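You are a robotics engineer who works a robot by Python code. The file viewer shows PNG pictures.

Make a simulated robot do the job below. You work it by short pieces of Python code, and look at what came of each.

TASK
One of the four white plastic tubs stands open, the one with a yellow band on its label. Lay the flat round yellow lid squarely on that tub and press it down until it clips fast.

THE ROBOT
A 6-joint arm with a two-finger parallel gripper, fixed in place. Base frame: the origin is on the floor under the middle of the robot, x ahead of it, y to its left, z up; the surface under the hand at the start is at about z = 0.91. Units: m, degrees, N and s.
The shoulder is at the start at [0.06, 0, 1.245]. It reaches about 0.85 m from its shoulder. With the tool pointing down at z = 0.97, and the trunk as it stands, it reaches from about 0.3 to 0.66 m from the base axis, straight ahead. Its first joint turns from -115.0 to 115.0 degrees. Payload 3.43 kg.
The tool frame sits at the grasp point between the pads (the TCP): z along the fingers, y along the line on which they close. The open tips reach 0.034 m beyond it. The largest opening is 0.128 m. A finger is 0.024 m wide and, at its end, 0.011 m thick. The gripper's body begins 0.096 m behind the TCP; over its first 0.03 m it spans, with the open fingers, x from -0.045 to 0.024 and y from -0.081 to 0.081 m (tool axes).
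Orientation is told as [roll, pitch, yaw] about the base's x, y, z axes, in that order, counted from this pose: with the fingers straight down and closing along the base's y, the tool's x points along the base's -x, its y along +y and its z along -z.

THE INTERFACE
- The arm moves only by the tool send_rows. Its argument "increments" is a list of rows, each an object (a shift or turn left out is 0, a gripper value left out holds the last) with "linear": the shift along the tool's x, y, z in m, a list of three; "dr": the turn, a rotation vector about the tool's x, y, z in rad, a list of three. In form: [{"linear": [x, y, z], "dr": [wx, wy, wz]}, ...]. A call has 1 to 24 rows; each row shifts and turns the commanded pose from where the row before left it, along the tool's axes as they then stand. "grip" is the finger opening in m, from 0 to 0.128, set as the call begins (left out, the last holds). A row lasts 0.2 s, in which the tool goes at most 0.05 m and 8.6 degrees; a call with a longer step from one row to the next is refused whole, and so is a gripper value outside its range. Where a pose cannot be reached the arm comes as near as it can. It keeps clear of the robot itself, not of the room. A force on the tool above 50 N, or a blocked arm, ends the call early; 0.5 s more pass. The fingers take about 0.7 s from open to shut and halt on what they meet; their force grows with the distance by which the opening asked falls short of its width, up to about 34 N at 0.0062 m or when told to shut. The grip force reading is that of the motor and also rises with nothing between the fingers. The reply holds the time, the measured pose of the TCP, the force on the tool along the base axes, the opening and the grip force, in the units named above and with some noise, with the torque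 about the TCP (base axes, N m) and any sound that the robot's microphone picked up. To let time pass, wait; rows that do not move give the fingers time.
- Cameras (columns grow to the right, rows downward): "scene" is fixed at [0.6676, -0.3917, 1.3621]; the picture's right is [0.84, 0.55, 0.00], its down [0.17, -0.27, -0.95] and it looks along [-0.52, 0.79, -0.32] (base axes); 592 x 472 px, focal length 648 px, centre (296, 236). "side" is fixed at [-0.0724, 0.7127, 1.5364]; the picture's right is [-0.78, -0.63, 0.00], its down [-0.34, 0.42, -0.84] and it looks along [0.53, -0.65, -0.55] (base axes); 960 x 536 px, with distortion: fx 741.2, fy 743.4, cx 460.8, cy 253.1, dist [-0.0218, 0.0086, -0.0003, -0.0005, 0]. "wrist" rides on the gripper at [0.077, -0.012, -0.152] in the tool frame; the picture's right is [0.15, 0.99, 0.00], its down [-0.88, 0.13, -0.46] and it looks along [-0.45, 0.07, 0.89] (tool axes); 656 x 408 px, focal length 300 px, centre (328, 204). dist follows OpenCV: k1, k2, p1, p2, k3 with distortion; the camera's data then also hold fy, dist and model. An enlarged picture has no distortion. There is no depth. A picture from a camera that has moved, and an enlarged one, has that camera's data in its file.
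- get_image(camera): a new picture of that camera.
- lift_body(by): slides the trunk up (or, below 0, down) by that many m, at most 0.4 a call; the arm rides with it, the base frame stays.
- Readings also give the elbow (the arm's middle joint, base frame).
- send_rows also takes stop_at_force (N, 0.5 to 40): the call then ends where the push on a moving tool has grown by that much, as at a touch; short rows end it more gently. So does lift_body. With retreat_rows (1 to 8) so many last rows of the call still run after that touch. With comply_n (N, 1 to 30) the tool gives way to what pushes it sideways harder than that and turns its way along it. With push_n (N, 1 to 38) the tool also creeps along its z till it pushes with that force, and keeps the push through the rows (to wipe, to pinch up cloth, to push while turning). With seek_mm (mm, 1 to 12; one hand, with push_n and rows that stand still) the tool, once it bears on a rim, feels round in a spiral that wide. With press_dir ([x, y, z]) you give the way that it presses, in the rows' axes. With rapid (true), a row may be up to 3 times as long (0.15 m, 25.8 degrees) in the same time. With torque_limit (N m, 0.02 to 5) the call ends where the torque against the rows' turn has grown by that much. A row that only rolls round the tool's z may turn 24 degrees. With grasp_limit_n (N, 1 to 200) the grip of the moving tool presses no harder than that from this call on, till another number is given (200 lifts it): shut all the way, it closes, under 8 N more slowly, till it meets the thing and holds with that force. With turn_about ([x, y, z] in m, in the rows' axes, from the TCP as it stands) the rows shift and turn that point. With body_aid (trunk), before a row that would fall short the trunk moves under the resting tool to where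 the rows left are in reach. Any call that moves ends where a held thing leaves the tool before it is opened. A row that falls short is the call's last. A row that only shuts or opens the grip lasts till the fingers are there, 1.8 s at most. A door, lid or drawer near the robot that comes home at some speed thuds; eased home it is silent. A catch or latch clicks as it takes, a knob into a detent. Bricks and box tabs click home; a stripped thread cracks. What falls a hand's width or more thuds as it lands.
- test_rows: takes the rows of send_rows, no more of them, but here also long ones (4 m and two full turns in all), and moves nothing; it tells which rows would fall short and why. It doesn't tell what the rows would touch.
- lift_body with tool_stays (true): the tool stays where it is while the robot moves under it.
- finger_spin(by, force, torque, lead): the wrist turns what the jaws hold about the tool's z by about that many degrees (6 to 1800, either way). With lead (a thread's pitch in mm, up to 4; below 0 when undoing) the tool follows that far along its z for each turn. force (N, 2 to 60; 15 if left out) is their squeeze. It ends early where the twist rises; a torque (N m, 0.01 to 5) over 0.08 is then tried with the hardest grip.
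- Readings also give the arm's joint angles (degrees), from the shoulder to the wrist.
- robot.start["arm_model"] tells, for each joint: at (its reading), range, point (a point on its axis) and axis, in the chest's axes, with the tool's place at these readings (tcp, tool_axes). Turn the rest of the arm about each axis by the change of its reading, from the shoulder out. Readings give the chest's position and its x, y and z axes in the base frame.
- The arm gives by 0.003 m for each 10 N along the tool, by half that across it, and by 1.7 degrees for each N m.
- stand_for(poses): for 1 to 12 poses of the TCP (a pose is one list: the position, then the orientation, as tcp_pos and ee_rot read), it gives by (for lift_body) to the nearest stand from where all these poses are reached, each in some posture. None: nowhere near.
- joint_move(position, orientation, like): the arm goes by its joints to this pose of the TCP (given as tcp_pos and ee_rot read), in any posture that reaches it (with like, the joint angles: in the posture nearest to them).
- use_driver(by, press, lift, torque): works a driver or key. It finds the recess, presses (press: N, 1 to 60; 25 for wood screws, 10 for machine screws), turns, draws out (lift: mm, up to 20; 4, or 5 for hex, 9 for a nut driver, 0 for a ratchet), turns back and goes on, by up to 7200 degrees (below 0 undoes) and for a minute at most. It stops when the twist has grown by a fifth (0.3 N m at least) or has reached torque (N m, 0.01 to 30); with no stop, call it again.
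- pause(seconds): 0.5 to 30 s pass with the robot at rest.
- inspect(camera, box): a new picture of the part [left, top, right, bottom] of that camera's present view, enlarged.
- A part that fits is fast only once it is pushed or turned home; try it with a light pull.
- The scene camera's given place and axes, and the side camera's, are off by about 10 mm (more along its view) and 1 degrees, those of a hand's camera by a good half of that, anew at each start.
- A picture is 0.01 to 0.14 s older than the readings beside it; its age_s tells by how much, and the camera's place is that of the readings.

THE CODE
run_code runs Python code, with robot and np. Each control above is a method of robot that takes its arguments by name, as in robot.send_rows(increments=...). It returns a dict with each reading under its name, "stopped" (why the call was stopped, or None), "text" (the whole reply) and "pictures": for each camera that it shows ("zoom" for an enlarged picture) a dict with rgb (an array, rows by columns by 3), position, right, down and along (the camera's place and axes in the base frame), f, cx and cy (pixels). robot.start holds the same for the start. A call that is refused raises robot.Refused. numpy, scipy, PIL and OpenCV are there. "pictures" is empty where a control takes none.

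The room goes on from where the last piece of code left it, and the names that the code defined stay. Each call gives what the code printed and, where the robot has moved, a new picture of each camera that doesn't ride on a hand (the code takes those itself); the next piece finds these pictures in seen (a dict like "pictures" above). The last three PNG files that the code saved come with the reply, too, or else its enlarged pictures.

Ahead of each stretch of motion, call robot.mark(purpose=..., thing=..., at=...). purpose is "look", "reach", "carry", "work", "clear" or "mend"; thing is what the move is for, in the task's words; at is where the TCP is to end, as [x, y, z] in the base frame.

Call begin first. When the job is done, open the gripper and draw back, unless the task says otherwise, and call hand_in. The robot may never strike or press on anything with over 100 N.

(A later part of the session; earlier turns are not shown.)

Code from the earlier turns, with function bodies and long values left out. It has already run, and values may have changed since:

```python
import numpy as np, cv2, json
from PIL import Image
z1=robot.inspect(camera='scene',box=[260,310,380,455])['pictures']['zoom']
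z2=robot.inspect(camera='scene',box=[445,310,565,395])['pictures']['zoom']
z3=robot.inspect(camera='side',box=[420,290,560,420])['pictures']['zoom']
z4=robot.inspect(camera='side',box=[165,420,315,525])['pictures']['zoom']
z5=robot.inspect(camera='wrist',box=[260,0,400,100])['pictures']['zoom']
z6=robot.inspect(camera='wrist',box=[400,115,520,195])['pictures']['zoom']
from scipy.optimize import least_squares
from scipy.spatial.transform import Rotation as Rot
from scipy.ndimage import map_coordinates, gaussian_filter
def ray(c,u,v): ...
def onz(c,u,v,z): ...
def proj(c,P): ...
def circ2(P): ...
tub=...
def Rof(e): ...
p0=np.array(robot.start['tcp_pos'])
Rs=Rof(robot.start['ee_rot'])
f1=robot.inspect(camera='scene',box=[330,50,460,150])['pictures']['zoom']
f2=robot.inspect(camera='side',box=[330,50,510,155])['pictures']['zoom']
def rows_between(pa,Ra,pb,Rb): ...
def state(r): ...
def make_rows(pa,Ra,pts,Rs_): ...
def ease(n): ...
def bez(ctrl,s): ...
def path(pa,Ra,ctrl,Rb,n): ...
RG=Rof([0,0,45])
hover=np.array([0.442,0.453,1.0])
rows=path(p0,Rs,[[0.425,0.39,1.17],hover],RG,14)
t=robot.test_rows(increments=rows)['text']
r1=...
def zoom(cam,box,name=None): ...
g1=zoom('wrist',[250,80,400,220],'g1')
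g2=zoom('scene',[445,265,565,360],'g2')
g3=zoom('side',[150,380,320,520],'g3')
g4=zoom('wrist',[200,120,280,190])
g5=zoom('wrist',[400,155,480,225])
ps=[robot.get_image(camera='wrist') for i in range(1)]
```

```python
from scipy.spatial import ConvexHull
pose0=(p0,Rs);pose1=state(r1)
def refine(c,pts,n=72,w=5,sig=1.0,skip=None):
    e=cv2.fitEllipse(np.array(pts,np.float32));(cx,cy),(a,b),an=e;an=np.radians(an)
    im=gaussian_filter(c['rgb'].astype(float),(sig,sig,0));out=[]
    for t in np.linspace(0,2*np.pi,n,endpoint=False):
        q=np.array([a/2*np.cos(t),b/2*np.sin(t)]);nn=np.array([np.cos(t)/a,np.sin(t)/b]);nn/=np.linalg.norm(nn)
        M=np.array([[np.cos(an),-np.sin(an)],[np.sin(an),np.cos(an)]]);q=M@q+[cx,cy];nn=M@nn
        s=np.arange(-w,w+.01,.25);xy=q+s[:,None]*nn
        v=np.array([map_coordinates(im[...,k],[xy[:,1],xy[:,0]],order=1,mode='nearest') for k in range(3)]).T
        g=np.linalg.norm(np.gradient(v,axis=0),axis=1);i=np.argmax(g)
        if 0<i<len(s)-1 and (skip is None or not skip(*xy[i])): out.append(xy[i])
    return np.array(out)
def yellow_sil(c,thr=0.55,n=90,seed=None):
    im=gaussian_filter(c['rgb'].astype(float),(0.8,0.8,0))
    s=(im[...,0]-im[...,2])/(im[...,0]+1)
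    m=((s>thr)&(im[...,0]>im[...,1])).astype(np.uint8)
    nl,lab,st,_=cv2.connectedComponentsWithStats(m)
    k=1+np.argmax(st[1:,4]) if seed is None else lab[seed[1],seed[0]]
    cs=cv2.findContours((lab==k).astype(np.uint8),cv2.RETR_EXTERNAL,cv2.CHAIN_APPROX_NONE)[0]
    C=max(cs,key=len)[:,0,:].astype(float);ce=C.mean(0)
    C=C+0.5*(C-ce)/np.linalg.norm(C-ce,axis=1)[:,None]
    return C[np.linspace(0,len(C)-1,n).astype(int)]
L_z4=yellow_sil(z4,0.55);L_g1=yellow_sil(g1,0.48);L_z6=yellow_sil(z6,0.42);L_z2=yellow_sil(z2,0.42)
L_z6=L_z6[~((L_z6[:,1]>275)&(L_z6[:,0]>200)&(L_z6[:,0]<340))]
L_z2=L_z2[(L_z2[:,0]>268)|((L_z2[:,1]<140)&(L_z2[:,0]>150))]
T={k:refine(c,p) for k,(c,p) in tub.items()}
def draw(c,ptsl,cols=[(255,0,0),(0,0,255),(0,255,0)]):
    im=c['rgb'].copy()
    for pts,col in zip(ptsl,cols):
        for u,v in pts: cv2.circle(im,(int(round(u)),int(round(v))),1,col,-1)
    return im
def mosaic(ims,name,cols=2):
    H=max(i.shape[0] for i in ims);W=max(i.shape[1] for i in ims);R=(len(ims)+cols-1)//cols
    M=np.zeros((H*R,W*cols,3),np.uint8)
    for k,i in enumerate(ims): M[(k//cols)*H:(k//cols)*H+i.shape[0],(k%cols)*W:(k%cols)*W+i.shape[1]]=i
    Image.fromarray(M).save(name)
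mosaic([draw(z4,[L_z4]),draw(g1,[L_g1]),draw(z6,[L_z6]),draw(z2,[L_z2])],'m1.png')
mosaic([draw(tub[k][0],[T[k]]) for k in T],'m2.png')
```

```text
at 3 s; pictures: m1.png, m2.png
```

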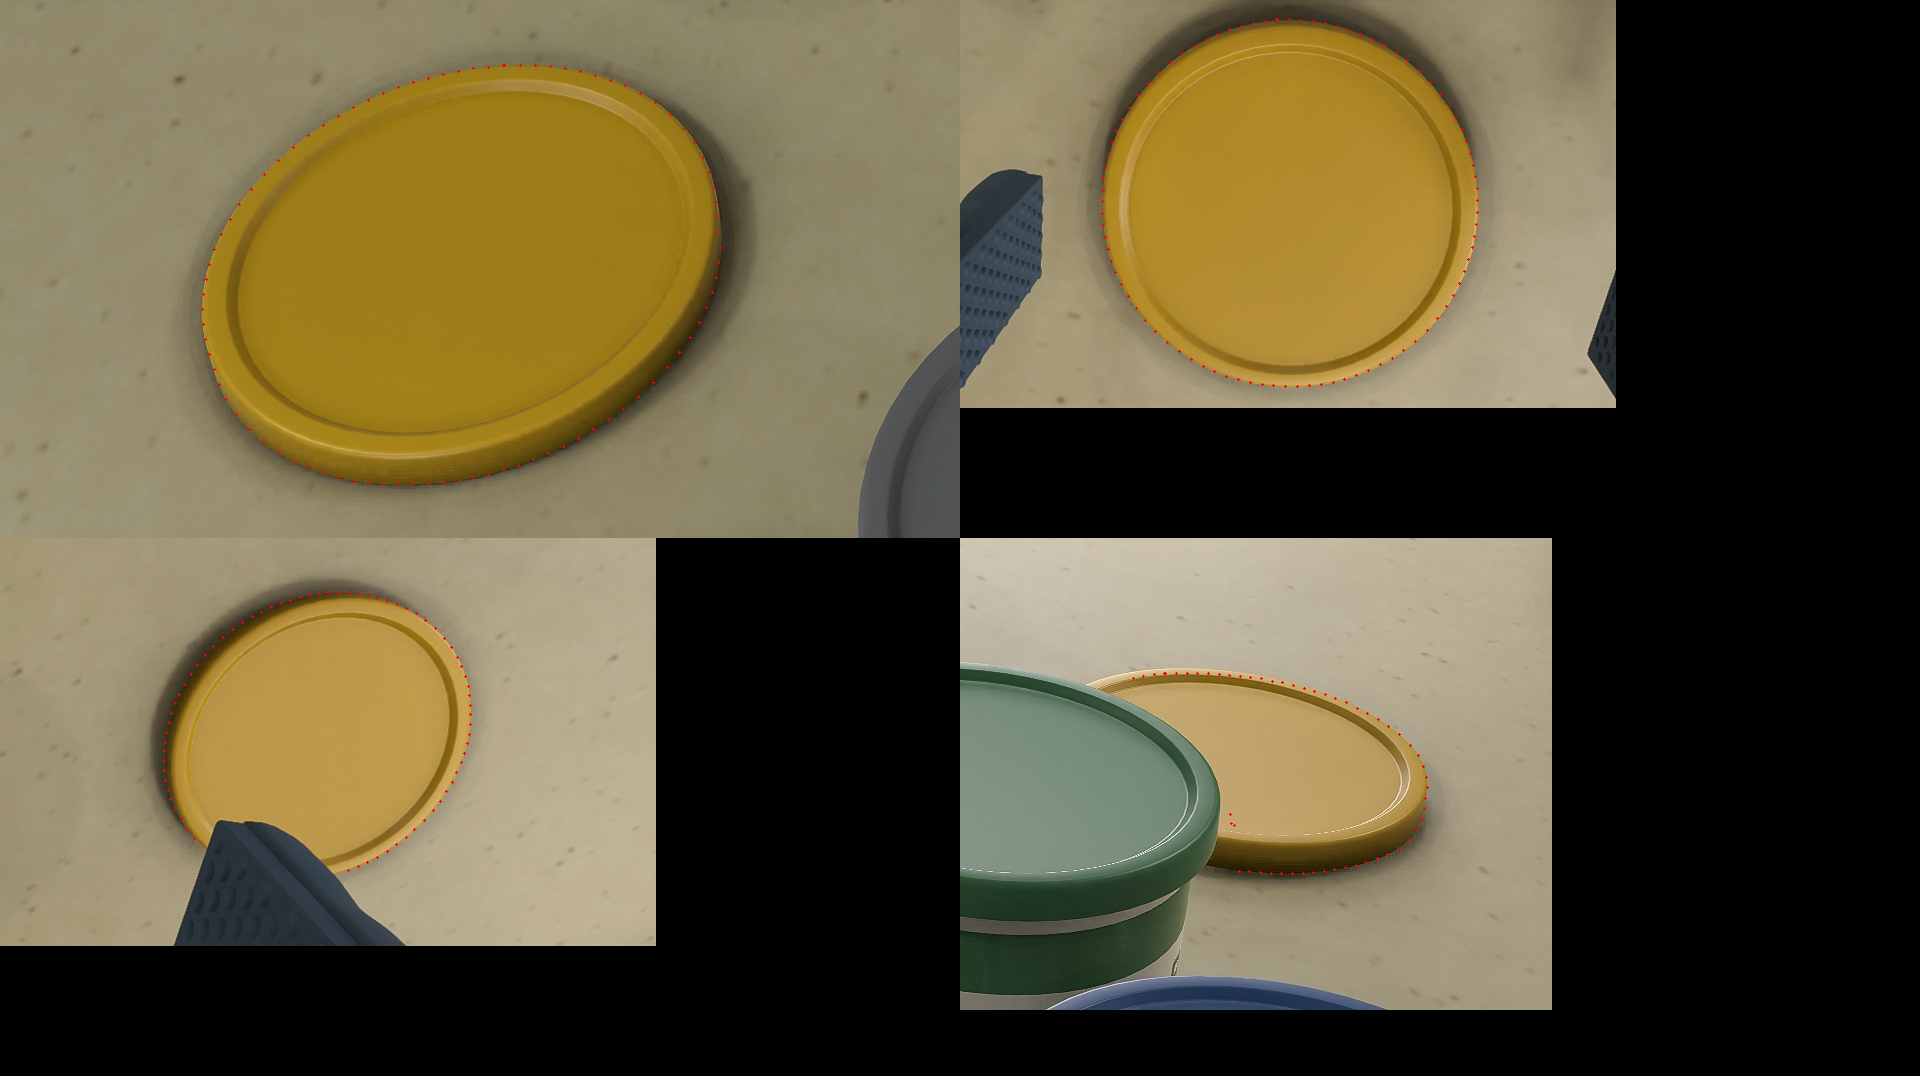

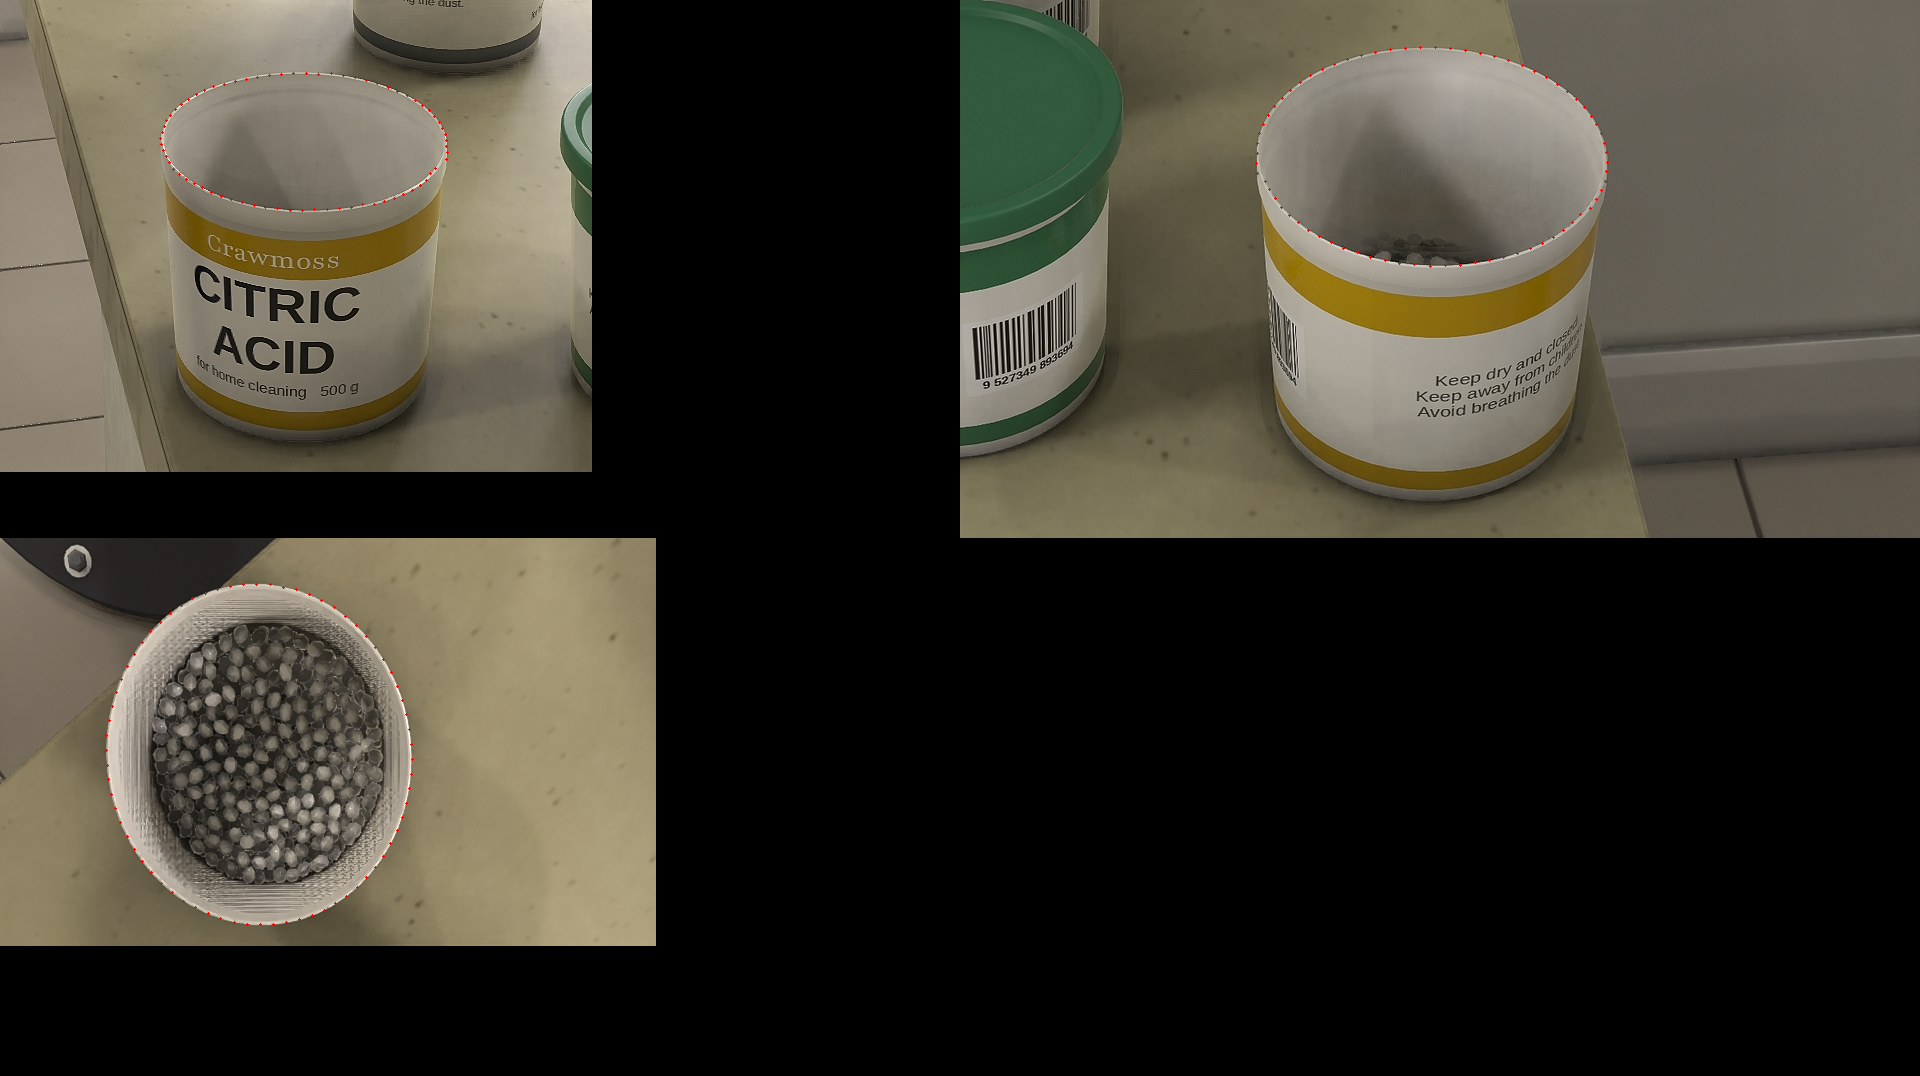

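```python
L_z2=L_z2[~((L_z2[:,0]<330)&(L_z2[:,1]<300))]
L_z2=np.vstack([L_z2,[(220,130),(180,132),(260,132),(300,137)]])
def corr(c,d,Rtool=None):
    c=dict(c);dp=d[:3];dr=Rot.from_rotvec(d[3:6]).as_matrix()
    if Rtool is not None: dp=Rtool@dp;dr=Rtool@dr@Rtool.T
    c['position']=c['position']+dp
    for k in('right','down','along'): c[k]=dr@c[k]
    return c
def moved(c,pose,d):
    c=dict(c);dr=Rot.from_rotvec(d[3:6]).as_matrix()
    c['position']=pose[0]+d[:3]+dr@(c['position']-pose[0])
    for k in('right','down','along'): c[k]=dr@c[k]
    return c
th=np.linspace(0,2*np.pi,180,endpoint=False);CS=np.c_[np.cos(th),np.sin(th),0*th]
def hull_res(c,P,pts):
    uv=proj(c,P);eq=ConvexHull(uv).equations
    return (pts@eq[:,:2].T+eq[:,2]).max(1)
def lid_pts(ce,r,h,R=np.eye(3)):  # ce = centre of the bottom
    P=np.vstack([CS*r,CS*r+[0,0,h-0.0015],CS*(r-0.0005)+[0,0,h-0.0005],CS*(r-0.0015)+[0,0,h]])
    return P@R.T+ce
POSES=[pose0,pose1]
# finger corners: (camera name, pic, pose index, sx, sy, half opening, u, v)
FC=[('wrist',g4,1,1,-1,.064,332,119),('wrist',g4,1,-1,-1,.064,329,322),('wrist',g5,1,1,1,.064,319,90),('wrist',g5,1,-1,1,.064,257,271),
('scene',f1,0,1,1,.064,375,314),('scene',f1,0,-1,1,.064,470,321),('scene',f1,0,-1,-1,.064,215,402),
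('side',f2,0,-1,-1,.064,663,242),('side',f2,0,1,-1,.064,753,268),('side',f2,0,1,1,.064,303,476),
('scene',g2,1,1,1,.064,113,163),('scene',g2,1,-1,1,.064,185,156),('scene',g2,1,1,-1,.064,336,360),
('side',g3,1,-1,-1,.064,467,75),('side',g3,1,1,-1,.064,551,69)]
LS=[('side',z4,0,L_z4),('wrist',g1,1,L_g1),('wrist',z6,0,L_z6),('scene',z2,0,L_z2)]
TS=[('scene',z1,0,T['scene']),('side',z3,0,T['side']),('wrist',z5,0,T['wrist'])]
def unpack(x):
    return dict(scene=x[0:6],side=x[6:12],wrist=x[12:18],lid=x[18:23],tub=x[23:27],fin=x[27:30],poses=x[30:].reshape(-1,6))
def camof(U,name,c,i):
    if name=='wrist': return moved(corr(c,U['wrist'],POSES[i][1]),POSES[i],U['poses'][i])
    return corr(c,U[name])
def poseof(U,i):
    d=U['poses'][i];return POSES[i][0]+d[:3],Rot.from_rotvec(d[3:]).as_matrix()@POSES[i][1]
EXTRA=[]
def resid(x,verbose=False):
    U=unpack(x);R=[]
    for n in('scene','side'): R+= [U[n][:3]/0.010,U[n][3:]/np.radians(1)]
    R+=[U['wrist'][:3]/0.005,U['wrist'][3:]/np.radians(.6)]
    R+=[(U['fin']-[0.0115,0.0003,0.034])/[0.001,0.0005,0.0005]]
    for d in U['poses']: R+=[d[:3]/0.0004,d[3:]/np.radians(0.1)]
    for n,c,i,sx,sy,ho,u,v in FC:
        p,Rr=poseof(U,i);P=p+Rr@np.array([sx*U['fin'][0],sy*(ho+U['fin'][1]),U['fin'][2]])
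        e=proj(camof(U,n,c,i),P)[0]-[u,v];R.append(e/1.5)
        if verbose: print(n,i,sx,sy,e.round(1))
    l=U['lid']
    for n,c,i,pts in LS:
        e=hull_res(camof(U,n,c,i),lid_pts(l[:3],l[3],l[4]),pts);R.append(e/2.5)
        if verbose: print('lid',n,i,e.mean().round(2),e.std().round(2))
    t=U['tub']
    for n,c,i,pts in TS:
        e=hull_res(camof(U,n,c,i),CS*t[3]+t[:3],pts);R.append(e/2.5)
        if verbose: print('tub',n,i,e.mean().round(2),e.std().round(2))
    for f in EXTRA: R.append(f(U,verbose))
    return np.concatenate(R)
x0=np.r_[np.zeros(18),0.445,0.455,0.91,0.051,0.01,0.321,0.181,1.0,0.0485,0.0115,0,0.034,np.zeros(12)]
def solve(x0):
    s=least_squares(resid,x0,x_scale=0.001,loss='soft_l1');U=unpack(s.x);resid(s.x,True)
    sd=unpack(np.sqrt(np.diag(np.linalg.inv(s.jac.T@s.jac))))
    for k in U: print(k,U[k].round(4),'sd',sd[k].round(4))
    return s.x,U
X,U=solve(x0)
```

```text
wrist 1 1 -1 [-0.4  0.5]
wrist 1 -1 -1 [-1.6 -3.4]
wrist 1 1 1 [0.8 0.6]
wrist 1 -1 1 [-0.5  1.5]
scene 0 1 1 [-0.6  0.4]
scene 0 -1 1 [-1.9  0.9]
scene 0 -1 -1 [1.8 0.1]
side 0 -1 -1 [-1.3 -1. ]
side 0 1 -1 [-1.5  0.3]
side 0 1 1 [ 1.6 -0.4]
scene 1 1 1 [-1.9 -0.1]
scene 1 -1 1 [-1.5  0.4]
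scene 1 1 -1 [-1.  -0.6]
side 1 -1 -1 [0.5 1.5]
side 1 1 -1 [0.  1.3]
lid side 0 -0.11 0.52
lid wrist 1 0.02 0.6
lid wrist 0 0.45 0.5
lid scene 0 -0.45 0.52
tub scene 0 -0.41 1.04
tub side 0 -0.24 0.81
tub wrist 0 0.32 0.29
scene [-0.0096  0.0137 -0.0075 -0.0005  0.0057  0.0014] sd [0.0019 0.0018 0.0015 0.0016 0.0021 0.0025]
side [ 0.0053  0.0078  0.0021 -0.0068  0.0028 -0.0003] sd [0.0021 0.0022 0.0017 0.002  0.0022 0.0027]
wrist [-0.0037 -0.0055 -0.0017  0.0034 -0.0088 -0.0067] sd [0.0007 0.0006 0.0008 0.0024 0.003  0.0016]
lid [0.4517 0.4511 0.9108 0.052  0.0091] sd [0.0005 0.0006 0.0008 0.0001 0.0003]
tub [0.3284 0.1749 1.0035 0.0487] sd [0.0006 0.0006 0.0008 0.0001]
fin [0.0117 0.0006 0.034 ] sd [0.0001 0.0002 0.0005]
poses [[ 0.0001 -0.0003 -0.0002 -0.0022 -0.0015 -0.0001]
 [-0.0001  0.0003  0.0002  0.0002  0.0019 -0.0002]] sd [[0.0004 0.0005 0.0004 0.002  0.0023 0.0016]
 [0.0004 0.0005 0.0004 0.0017 0.0026 0.0017]]
at 3 s; pictures: none, as the robot has not moved
```

```python
pc=np.array([0.4417,0.4531,0.9995]);Rc=Rof([-0.1,0.15,45.05])
G=np.array([0.4515,0.4511,0.9464])
rows=path(pc,Rc,[[G[0],G[1],0.98],G],RG,6)
t=robot.test_rows(increments=rows)['text'];print(t)
if t.startswith('every row'):
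    robot.mark(purpose='reach',thing='yellow lid',at=G.tolist())
    r=robot.send_rows(increments=rows,grip=0.122);print(r['text']);r2=r
    h1=zoom('wrist',[210,70,470,280],'h1')
    h2=zoom('scene',[455,300,565,385],'h2')
    h3=zoom('side',[160,410,320,536],'h3')
```

```text
max step 0.0136 0.05
every row is in reach
clock: 5.0
tcp_pos: [0.451, 0.4507, 0.9463]
ee_rot: [0.2, -0.4, 45.2]
contact_force: [-0.7, 0.0, -0.1]
wrist_torque: [0.02, 0.02, -0.01]
opening: 0.1218
grasp_force: 0.1
joint angles: [-49.0, 79.2, 0.0, 30.5, 0.2, 69.9, 3.7]
elbow: [0.2553, 0.2262, 1.2655]
joints allow a turn about the tool's z of: [160.0, -170.0]
trunk travel left (down, up): [-0.925, 0.065]
chest position: [-0.0011, 0.0006, 1.245]
chest axes: [[1.0, 0.0, 0.0], [0.0, 1.0, 0.0], [0.0, 0.0, 1.0]]
at 5 s; pictures: scene, side, h1.png, h2.png, h3.png
```

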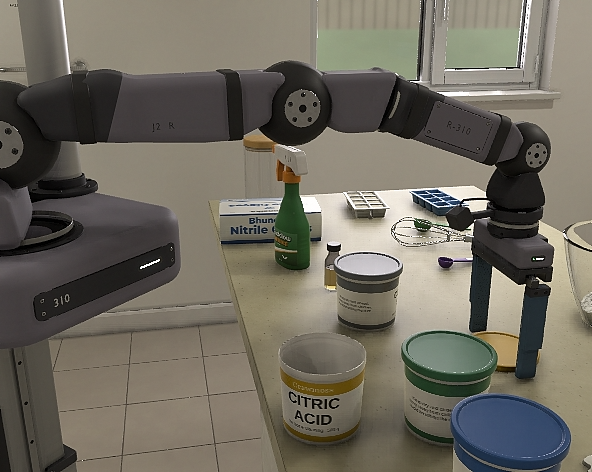

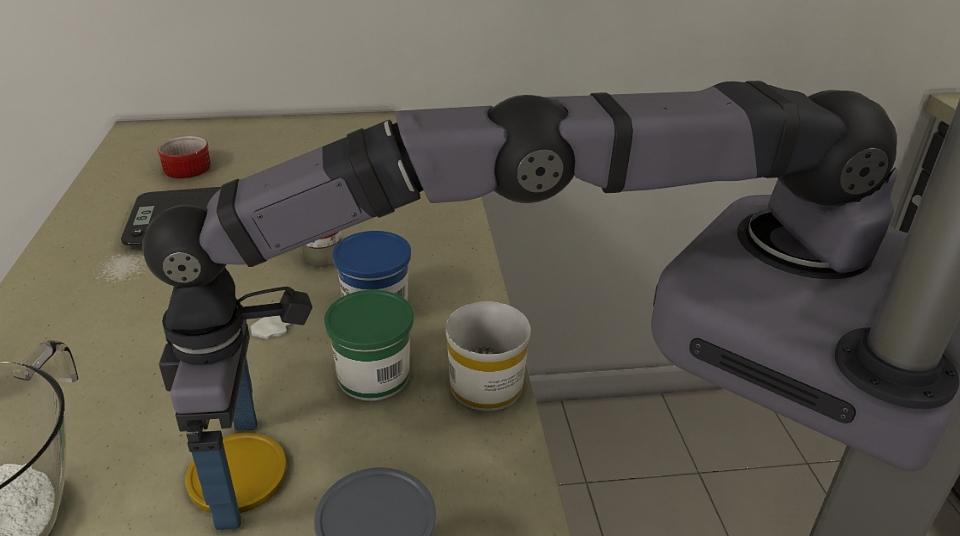

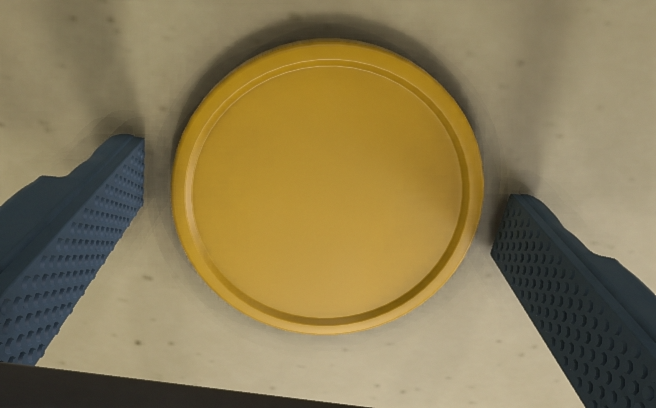

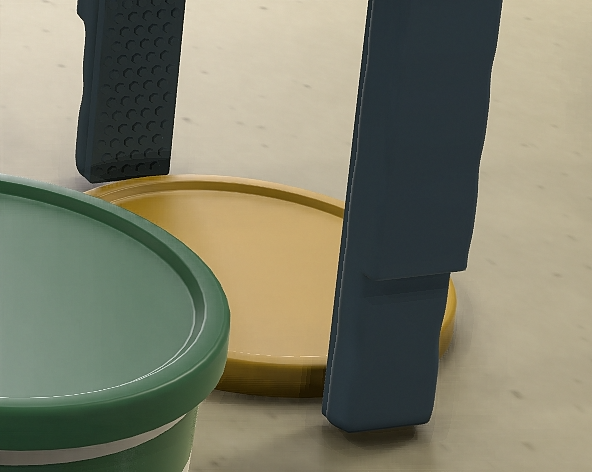

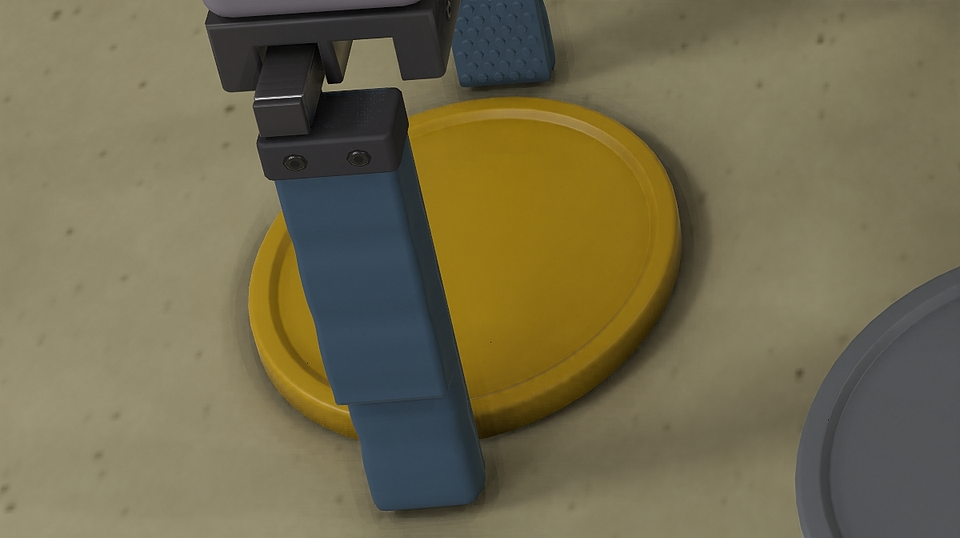

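```python
POSES.append(state(r2))
L_h1=yellow_sil(h1,0.46)
LS.append(('wrist',h1,2,L_h1))
FC+=[('scene',h2,2,1,1,.061,91,182),('scene',h2,2,-1,1,.061,169,174),('scene',h2,2,1,-1,.061,322,414),('side',h3,2,-1,-1,.061,459,86),('side',h3,2,1,-1,.061,549,81)]
X,U=solve(np.r_[X,np.zeros(6)])
p,Rr=poseof(U,2)
lc=Rr.T@(U['lid'][:3]-p);print('lid bottom centre in tool frame',lc.round(4))
if abs(lc[0])<0.003 and abs(lc[1])<0.003 and 0.0335<lc[2]<0.0375:
    robot.mark(purpose='reach',thing='yellow lid',at=G.tolist())
    r=robot.send_rows(increments=[{}],grip=0.094);print(r['text']);r3=r
    i1=zoom('wrist',[210,70,470,280],'i1')
```

```text
wrist 1 1 -1 [-0.9 -0.9]
wrist 1 -1 -1 [-2.2 -5.3]
wrist 1 1 1 [ 0.6 -0.2]
wrist 1 -1 1 [-0.4  0.2]
scene 0 1 1 [-0.5  0.2]
scene 0 -1 1 [-2.2  0.5]
scene 0 -1 -1 [2.1 0.2]
side 0 -1 -1 [-0.6 -0.9]
side 0 1 -1 [-1.6  0.6]
side 0 1 1 [ 0.5 -0.1]
scene 1 1 1 [-2.5 -0.9]
scene 1 -1 1 [-2.6 -0.4]
scene 1 1 -1 [-1.5 -0.9]
side 1 -1 -1 [1.3 0.6]
side 1 1 -1 [0.2 0.5]
scene 2 1 1 [2.7 0.2]
scene 2 -1 1 [ 2.5 -0.9]
scene 2 1 -1 [ 4.8 -3.2]
side 2 -1 -1 [-7.2  5.8]
side 2 1 -1 [-8.5  4.9]
lid side 0 -0.13 0.6
lid wrist 1 -0.26 0.6
lid wrist 0 0.29 0.48
lid scene 0 -0.05 0.64
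lid wrist 2 0.26 0.69
tub scene 0 -0.45 1.07
tub side 0 -0.27 0.86
tub wrist 0 0.35 0.27
scene [-0.0101  0.014  -0.0071 -0.002   0.007   0.0007] sd [0.002  0.0017 0.0014 0.0016 0.002  0.0026]
side [ 0.0043  0.006   0.0031 -0.0064  0.0046  0.0029] sd [0.002  0.002  0.0017 0.002  0.0022 0.0025]
wrist [-0.0045 -0.0054 -0.0017  0.0035 -0.0057 -0.0071] sd [0.0006 0.0006 0.0007 0.0024 0.0031 0.0016]
lid [0.4509 0.4508 0.9102 0.0521 0.0088] sd [0.0005 0.0005 0.0007 0.0001 0.0003]
tub [0.328  0.1746 1.0037 0.0486] sd [0.0006 0.0006 0.0007 0.0001]
fin [0.0116 0.0006 0.034 ] sd [0.0001 0.0002 0.0005]
poses [[ 0.0001 -0.0005 -0.0002 -0.0028 -0.0018  0.0002]
 [-0.0006 -0.0001 -0.0001 -0.0005  0.005  -0.0001]
 [ 0.0003  0.0018  0.0003  0.0003 -0.0004 -0.0009]] sd [[0.0004 0.0007 0.0004 0.0021 0.0026 0.0016]
 [0.0005 0.0004 0.0003 0.0018 0.0045 0.0017]
 [0.0005 0.0005 0.0004 0.0018 0.0018 0.002 ]]
lid bottom centre in tool frame [ 0.0017 -0.001   0.0364]
clock: 5.5
tcp_pos: [0.451, 0.4507, 0.9462]
ee_rot: [0.2, -0.4, 45.2]
contact_force: [0.3, -0.1, 0.7]
mean force: [-0.21, -0.01, -0.31]
wrist_torque: [0.0, 0.02, 0.02]
opening: 0.1055
grasp_force: 34.0
joint angles: [-49.0, 79.2, 0.0, 30.5, 0.2, 69.9, 3.7]
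elbow: [0.2553, 0.2262, 1.2655]
joints allow a turn about the tool's z of: [160.0, -170.0]
trunk travel left (down, up): [-0.925, 0.065]
chest position: [-0.0011, 0.0006, 1.245]
chest axes: [[1.0, 0.0, 0.0], [0.0, 1.0, 0.0], [0.0, 0.0, 1.0]]
at 6 s; pictures: scene, side, i1.png
```

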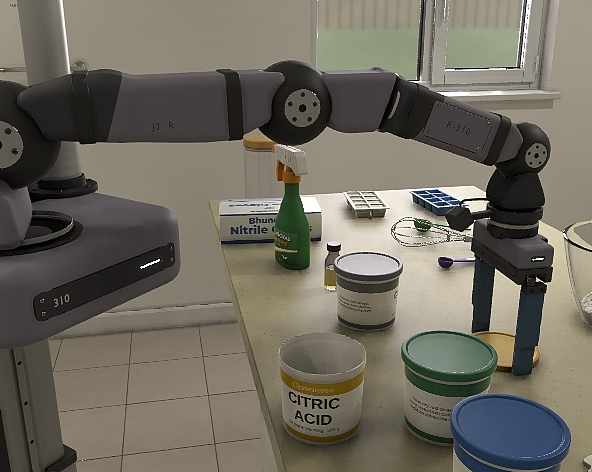

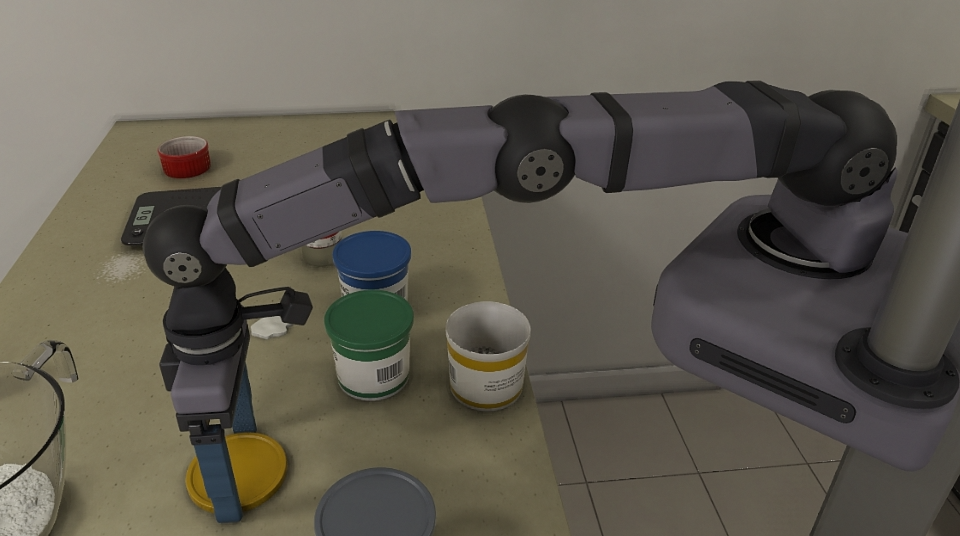

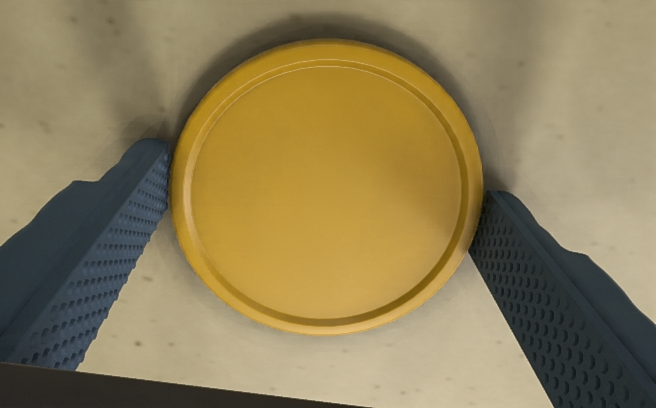

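```python
pc,Rc=state(r3)
H=np.array([0.3287,0.1757,1.062])
rows=path(pc,Rc,[[0.447,0.446,1.10],[0.345,0.21,1.135],H],Rc,16)
t=robot.test_rows(increments=rows)['text'];print(t)
if t.startswith('every row'):
    robot.mark(purpose='carry',thing='yellow lid',at=H.tolist())
    r=robot.send_rows(increments=rows);print(r['text']);r4=r
    j1=zoom('wrist',[210,60,470,270],'j1')
    j2=zoom('scene',[255,285,390,400],'j2')
    j3=zoom('side',[415,255,565,385],'j3')
```

```text
max step 0.0379 0.0
every row is in reach
clock: 9.2
tcp_pos: [0.3283, 0.1773, 1.0624]
ee_rot: [0.2, -0.3, 45.2]
contact_force: [0.7, 0.3, -1.4]
wrist_torque: [0.01, 0.03, -0.03]
opening: 0.1055
grasp_force: 33.9
joint angles: [-33.2, 13.2, 0.0, 127.7, 0.4, 38.8, -12.3]
elbow: [0.145, 0.0549, 1.5266]
joints allow a turn about the tool's z of: [180.0, -160.0]
trunk travel left (down, up): [-0.925, 0.065]
chest position: [-0.0012, 0.0006, 1.245]
chest axes: [[1.0, 0.0, 0.0001], [0.0, 1.0, 0.0], [-0.0001, 0.0, 1.0]]
at 9 s; pictures: scene, side, j1.png, j2.png, j3.png
```

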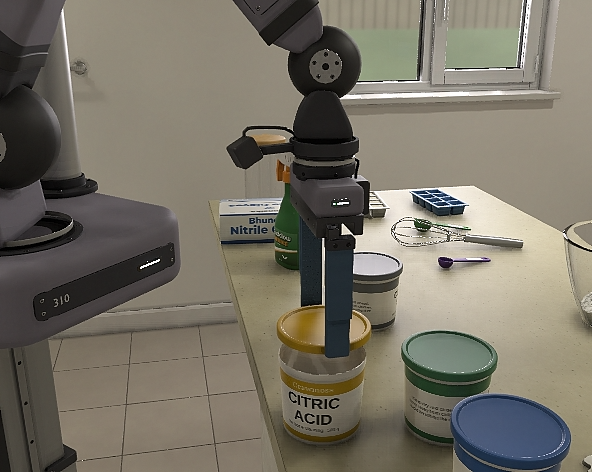

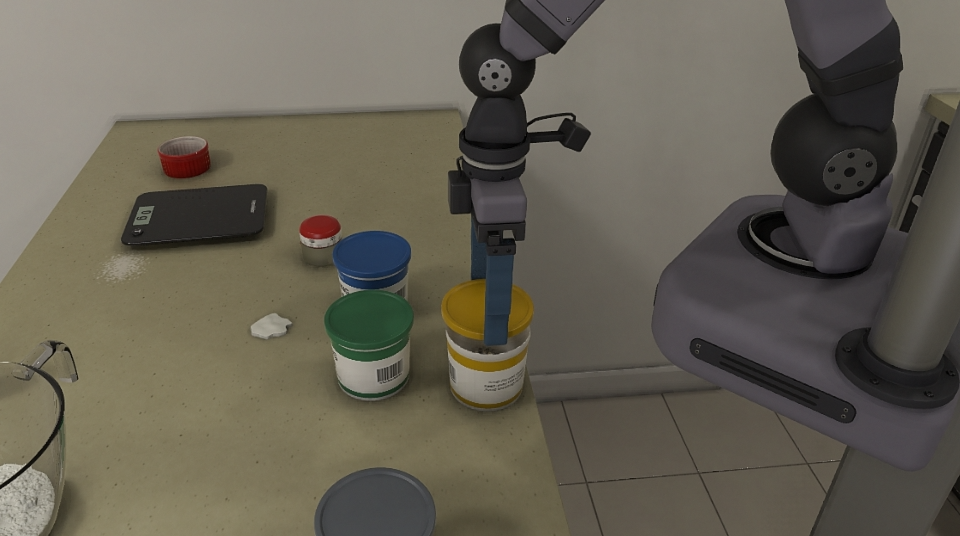

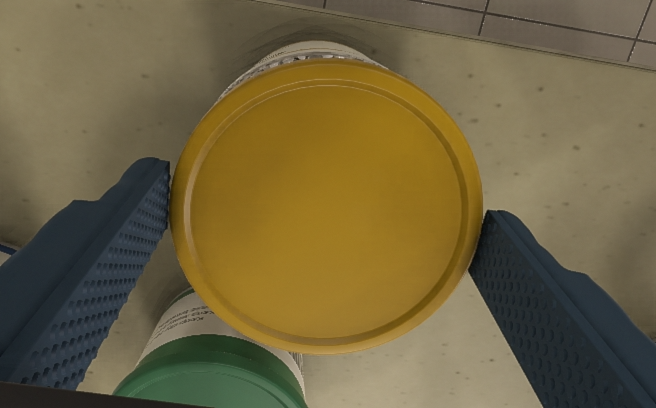

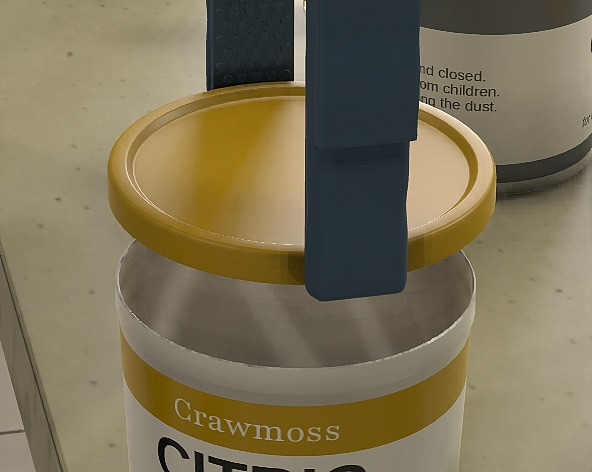

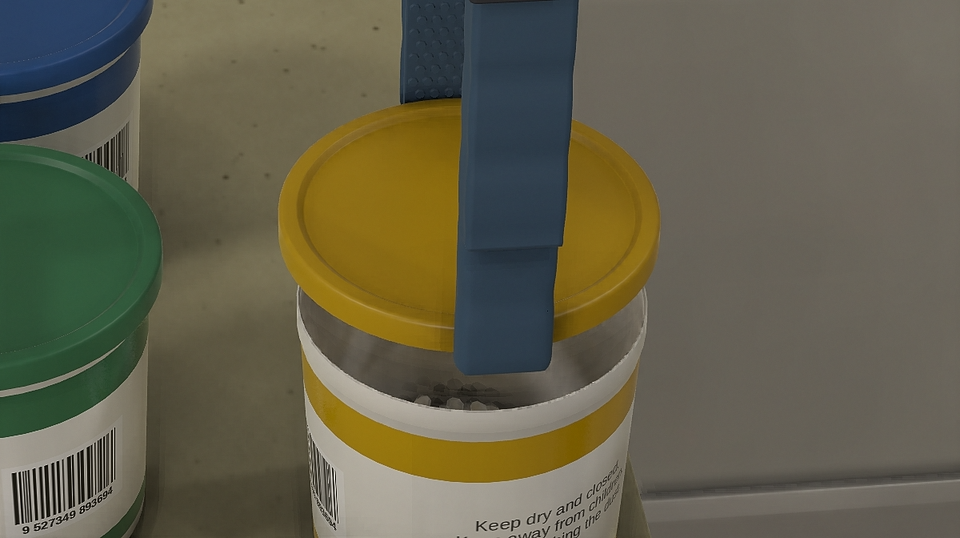

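```python
POSES.append(state(r4))
def snap(c,model,keep,w=6,sig=0.8,n=140):
    uv=proj(c,model);h=ConvexHull(uv);V=uv[h.vertices];V=np.vstack([V,V[:1]])
    L=np.r_[0,np.cumsum(np.linalg.norm(np.diff(V,axis=0),axis=1))];s_=np.linspace(0,L[-1],n,endpoint=False)
    Q=np.c_[np.interp(s_,L,V[:,0]),np.interp(s_,L,V[:,1])]
    Tn=np.roll(Q,-1,0)-np.roll(Q,1,0);N=np.c_[Tn[:,1],-Tn[:,0]];N/=np.linalg.norm(N,axis=1)[:,None]
    if ((Q-Q.mean(0))*N).sum()<0:N=-N
    im=gaussian_filter(c['rgb'].astype(float),(sig,sig,0));sat=(im[...,0]-im[...,2])/(im[...,0]+8)
    out=[]
    for q,nn in zip(Q,N):
        if not keep(*q): continue
        s=np.arange(-w,w+.01,.25);xy=q+s[:,None]*nn
        v=map_coordinates(sat,[xy[:,1],xy[:,0]],order=1,mode='nearest');g=-np.gradient(v);i=np.argmax(g)
        if 0<i<len(s)-1: out.append(xy[i])
    return np.array(out)
l=U['lid'];ce=np.array([0.3278,0.176,1.026])
K2=snap(camof(U,'scene',j2,0),lid_pts(ce,l[3],l[4]),lambda u,v:not(296<u<428),w=9)
K3=snap(camof(U,'side',j3,0),lid_pts(ce,l[3],l[4]),lambda u,v:not(445<u<580),w=9)
K1=yellow_sil(j1,0.55)
k1=zoom('wrist',[270,70,400,130]);
mosaic([draw(j2,[K2,proj(camof(U,'scene',j2,0),CS[::3]*U['tub'][3]+U['tub'][:3])]),draw(j3,[K3,proj(camof(U,'side',j3,0),CS[::3]*U['tub'][3]+U['tub'][:3])]),draw(j1,[K1]),draw(k1,[proj(moved(corr(k1,U['wrist'],POSES[3][1]),POSES[3],np.zeros(6)),CS*U['tub'][3]+U['tub'][:3])])],'m3.png')
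def fitlid(views,ce):
    def f(y):
        R=Rot.from_rotvec([y[3],y[4],0]).as_matrix()
        return np.concatenate([hull_res(c,lid_pts(y[:3],l[3],l[4],R),p) for c,p in views])
    s=least_squares(f,np.r_[ce,0,0],x_scale=0.001,loss='soft_l1');print('lid',s.x[:3].round(4),'tilt',np.degrees(s.x[3:]).round(2),'rms',s.fun.std().round(2),s.fun.mean().round(2));return s.x
y=fitlid([(camof(U,'scene',j2,0),K2),(camof(U,'side',j3,0),K3)],ce)
print('lid - tub',(y[:3]-U['tub'][:3]).round(4))
cw=corr(j1,U['wrist'],POSES[3][1])
yw=fitlid([(cw,K1)],ce)
```

```text
lid [0.328  0.1773 1.0281] tilt [-0.43  0.2 ] rms 2.6 -1.21
lid - tub [-0.      0.0027  0.0244]
lid [0.3272 0.1765 1.0262] tilt [-2.22  0.23] rms 0.72 -0.02
at 9 s; pictures: m3.png
```

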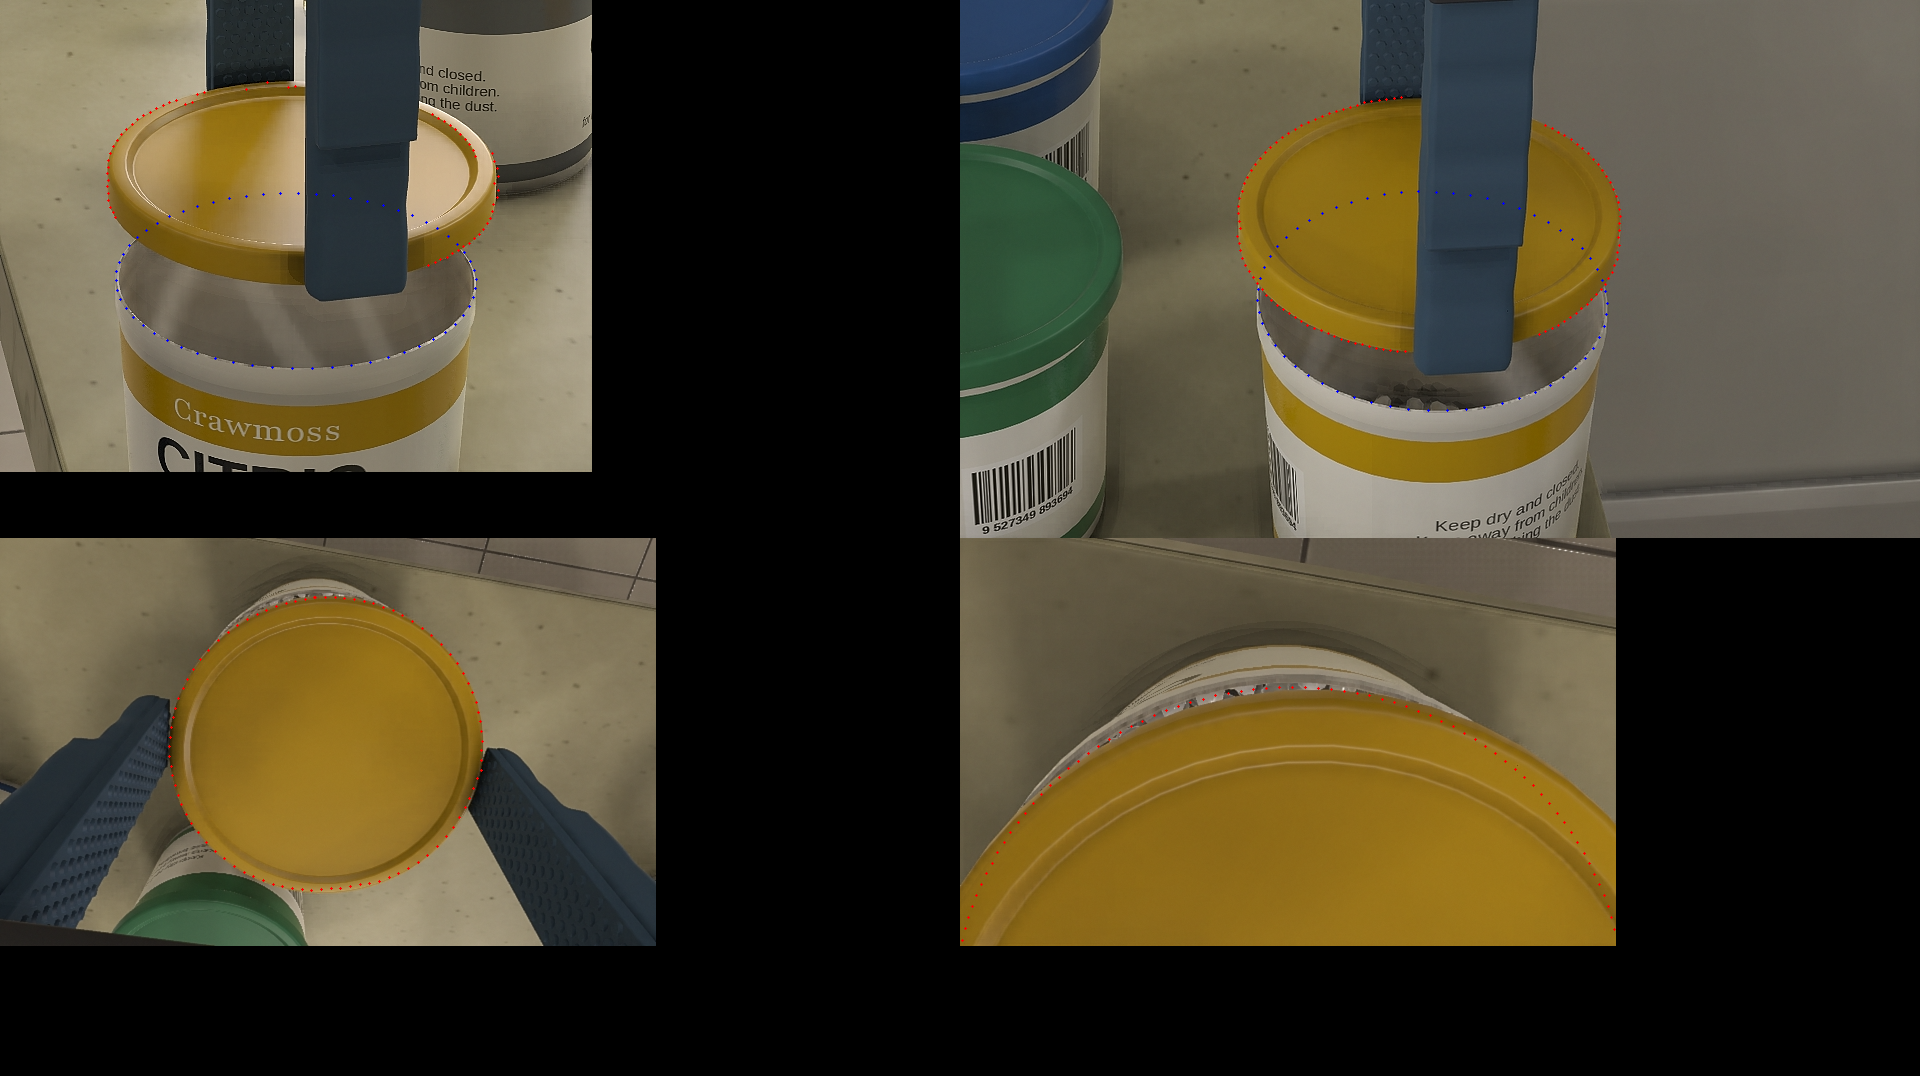

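```python
def snap2(c,model,keep,w=6,sig=0.8,n=140):
    uv=proj(c,model);h=ConvexHull(uv);V=uv[h.vertices];V=np.vstack([V,V[:1]])
    L=np.r_[0,np.cumsum(np.linalg.norm(np.diff(V,axis=0),axis=1))];s_=np.linspace(0,L[-1],n,endpoint=False)
    Q=np.c_[np.interp(s_,L,V[:,0]),np.interp(s_,L,V[:,1])]
    Tn=np.roll(Q,-1,0)-np.roll(Q,1,0);N=np.c_[Tn[:,1],-Tn[:,0]];N/=np.linalg.norm(N,axis=1)[:,None]
    if ((Q-Q.mean(0))*N).sum()<0:N=-N
    im=gaussian_filter(c['rgb'].astype(float),(sig,sig,0));out=[]
    for q,nn in zip(Q,N):
        if not keep(*q): continue
        s=np.arange(-w,w+.01,.25);xy=q+s[:,None]*nn
        v=np.array([map_coordinates(im[...,k],[xy[:,1],xy[:,0]],order=1,mode='nearest') for k in range(3)]).T
        g=np.linalg.norm(np.gradient(v,axis=0),axis=1);i=np.argmax(g)
        if 0<i<len(s)-1: out.append(xy[i])
    return np.array(out)
c2=camof(U,'scene',j2,0);c3=camof(U,'side',j3,0)
for it in range(2):
    M=lid_pts(y[:3],l[3],l[4],Rot.from_rotvec([y[3],y[4],0]).as_matrix())
    K2=snap2(c2,M,lambda u,v:not(296<u<428),w=5-it)
    K3=snap2(c3,M,lambda u,v:not(445<u<580),w=6-it)
    y=fitlid([(c2,K2),(c3,K3)],y[:3]);print('lid - tub',(y[:3]-U['tub'][:3]).round(4))
M=lid_pts(y[:3],l[3],l[4],Rot.from_rotvec([y[3],y[4],0]).as_matrix())
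def hullpts(c,M):
    uv=proj(c,M);return uv[ConvexHull(uv).vertices][::2]
mosaic([draw(j2,[K2,hullpts(c2,M)]),draw(j3,[K3,hullpts(c3,M)])],'m3.png')
for c,K in[(c2,K2),(c3,K3)]:
    e=hull_res(c,M,K);print(e.mean().round(2),e.std().round(2))
```

```text
lid [0.3279 0.1774 1.0282] tilt [-0.09  0.25] rms 0.48 -0.45
lid - tub [-0.0001  0.0028  0.0245]
lid [0.3279 0.1774 1.0282] tilt [-0.1   0.26] rms 0.51 -0.45
lid - tub [-0.0001  0.0028  0.0245]
-0.47 0.59
-0.42 0.41
at 9 s; pictures: m3.png
```

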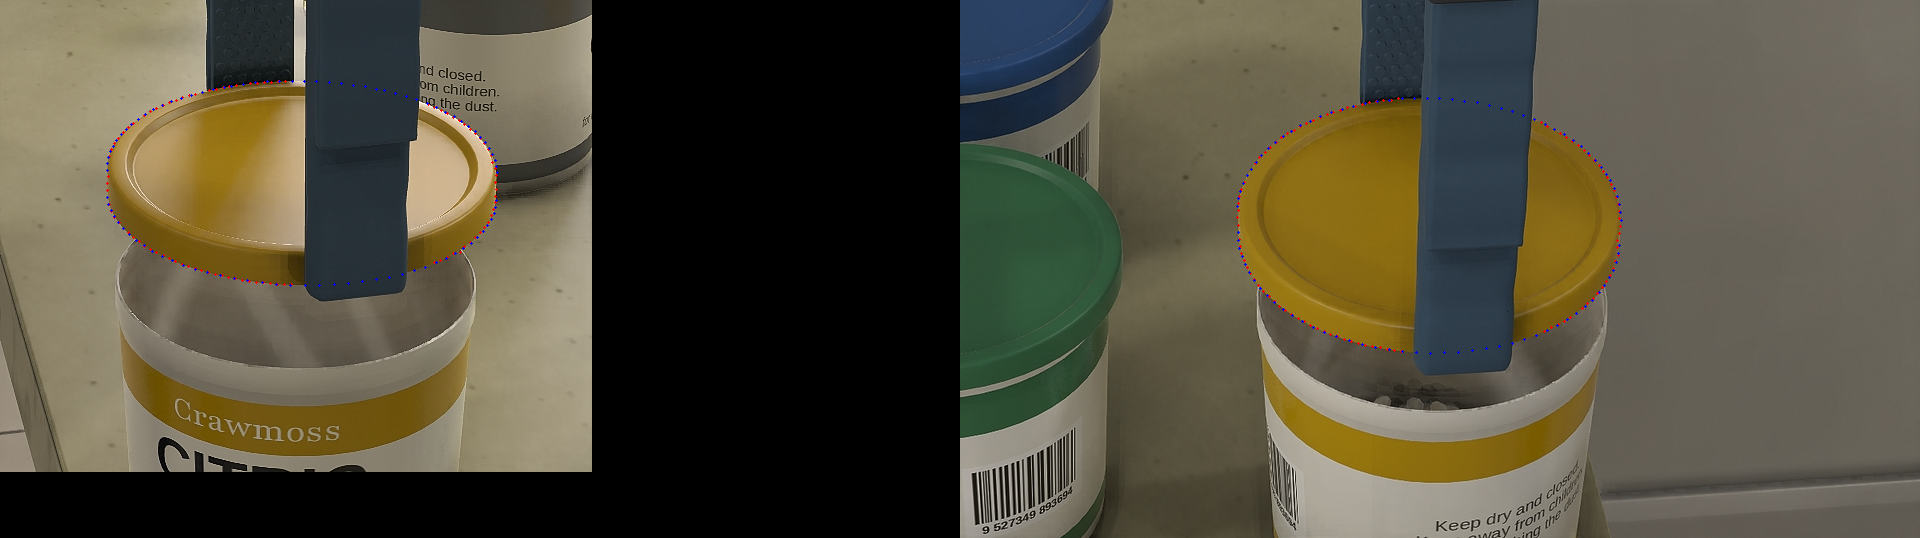

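```python
pc,Rc=state(r4)
d=np.array([0.0001,-0.0028,-0.022]);H2=pc+d
rows=path(pc,Rc,[pc+[d[0],d[1],-0.008],H2],Rc,4)
robot.mark(purpose='carry',thing='yellow lid',at=H2.tolist())
r=robot.send_rows(increments=rows);print(r['text']);r5=r
def measure(y,name,ex2=(292,426),ex3=(445,575)):
    a=zoom('scene',[255,285,390,400]);b=zoom('side',[415,255,565,385])
    ca=camof(U,'scene',a,0);cb=camof(U,'side',b,0)
    for it in range(3):
        M=lid_pts(y[:3],l[3],l[4],Rot.from_rotvec([y[3],y[4],0]).as_matrix())
        Ka=snap2(ca,M,lambda u,v:not(ex2[0]<u<ex2[1]),w=[6,4,3][it]);Kb=snap2(cb,M,lambda u,v:not(ex3[0]<u<ex3[1]),w=[6,4,3][it])
        y=fitlid([(ca,Ka),(cb,Kb)],y[:3])
    print('lid - tub',(y[:3]-U['tub'][:3]).round(4))
    mosaic([a['rgb'],b['rgb'],draw(a,[Ka,hullpts(ca,M)]),draw(b,[Kb,hullpts(cb,M)])],name)
    return y,a,b
y5,a5,b5=measure(np.r_[y[:3]+state(r5)[0]-pc,y[3:]],'m4.png')
```

```text
max step 0.0079 0.0
clock: 10.3
tcp_pos: [0.3297, 0.1743, 1.0402]
ee_rot: [0.2, -0.3, 45.2]
contact_force: [-0.7, 0.0, 0.1]
wrist_torque: [-0.01, -0.01, 0.0]
opening: 0.1055
grasp_force: 33.9
joint angles: [-32.7, 16.3, 0.0, 128.9, 0.5, 34.5, -12.8]
elbow: [0.1595, 0.0625, 1.5188]
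joints allow a turn about the tool's z of: [180.0, -160.0]
trunk travel left (down, up): [-0.925, 0.065]
chest position: [-0.0011, 0.0006, 1.245]
chest axes: [[1.0, 0.0, 0.0], [0.0, 1.0, 0.0], [0.0, 0.0, 1.0]]
lid [0.3284 0.1746 1.006 ] tilt [0.09 0.31] rms 1.45 -0.59
lid [0.3284 0.1747 1.006 ] tilt [0.09 0.38] rms 0.89 -0.35
lid [0.3284 0.1747 1.006 ] tilt [0.1  0.39] rms 0.84 -0.31
lid - tub [0.0004 0.0001 0.0023]
at 10 s; pictures: scene, side, m4.png
```

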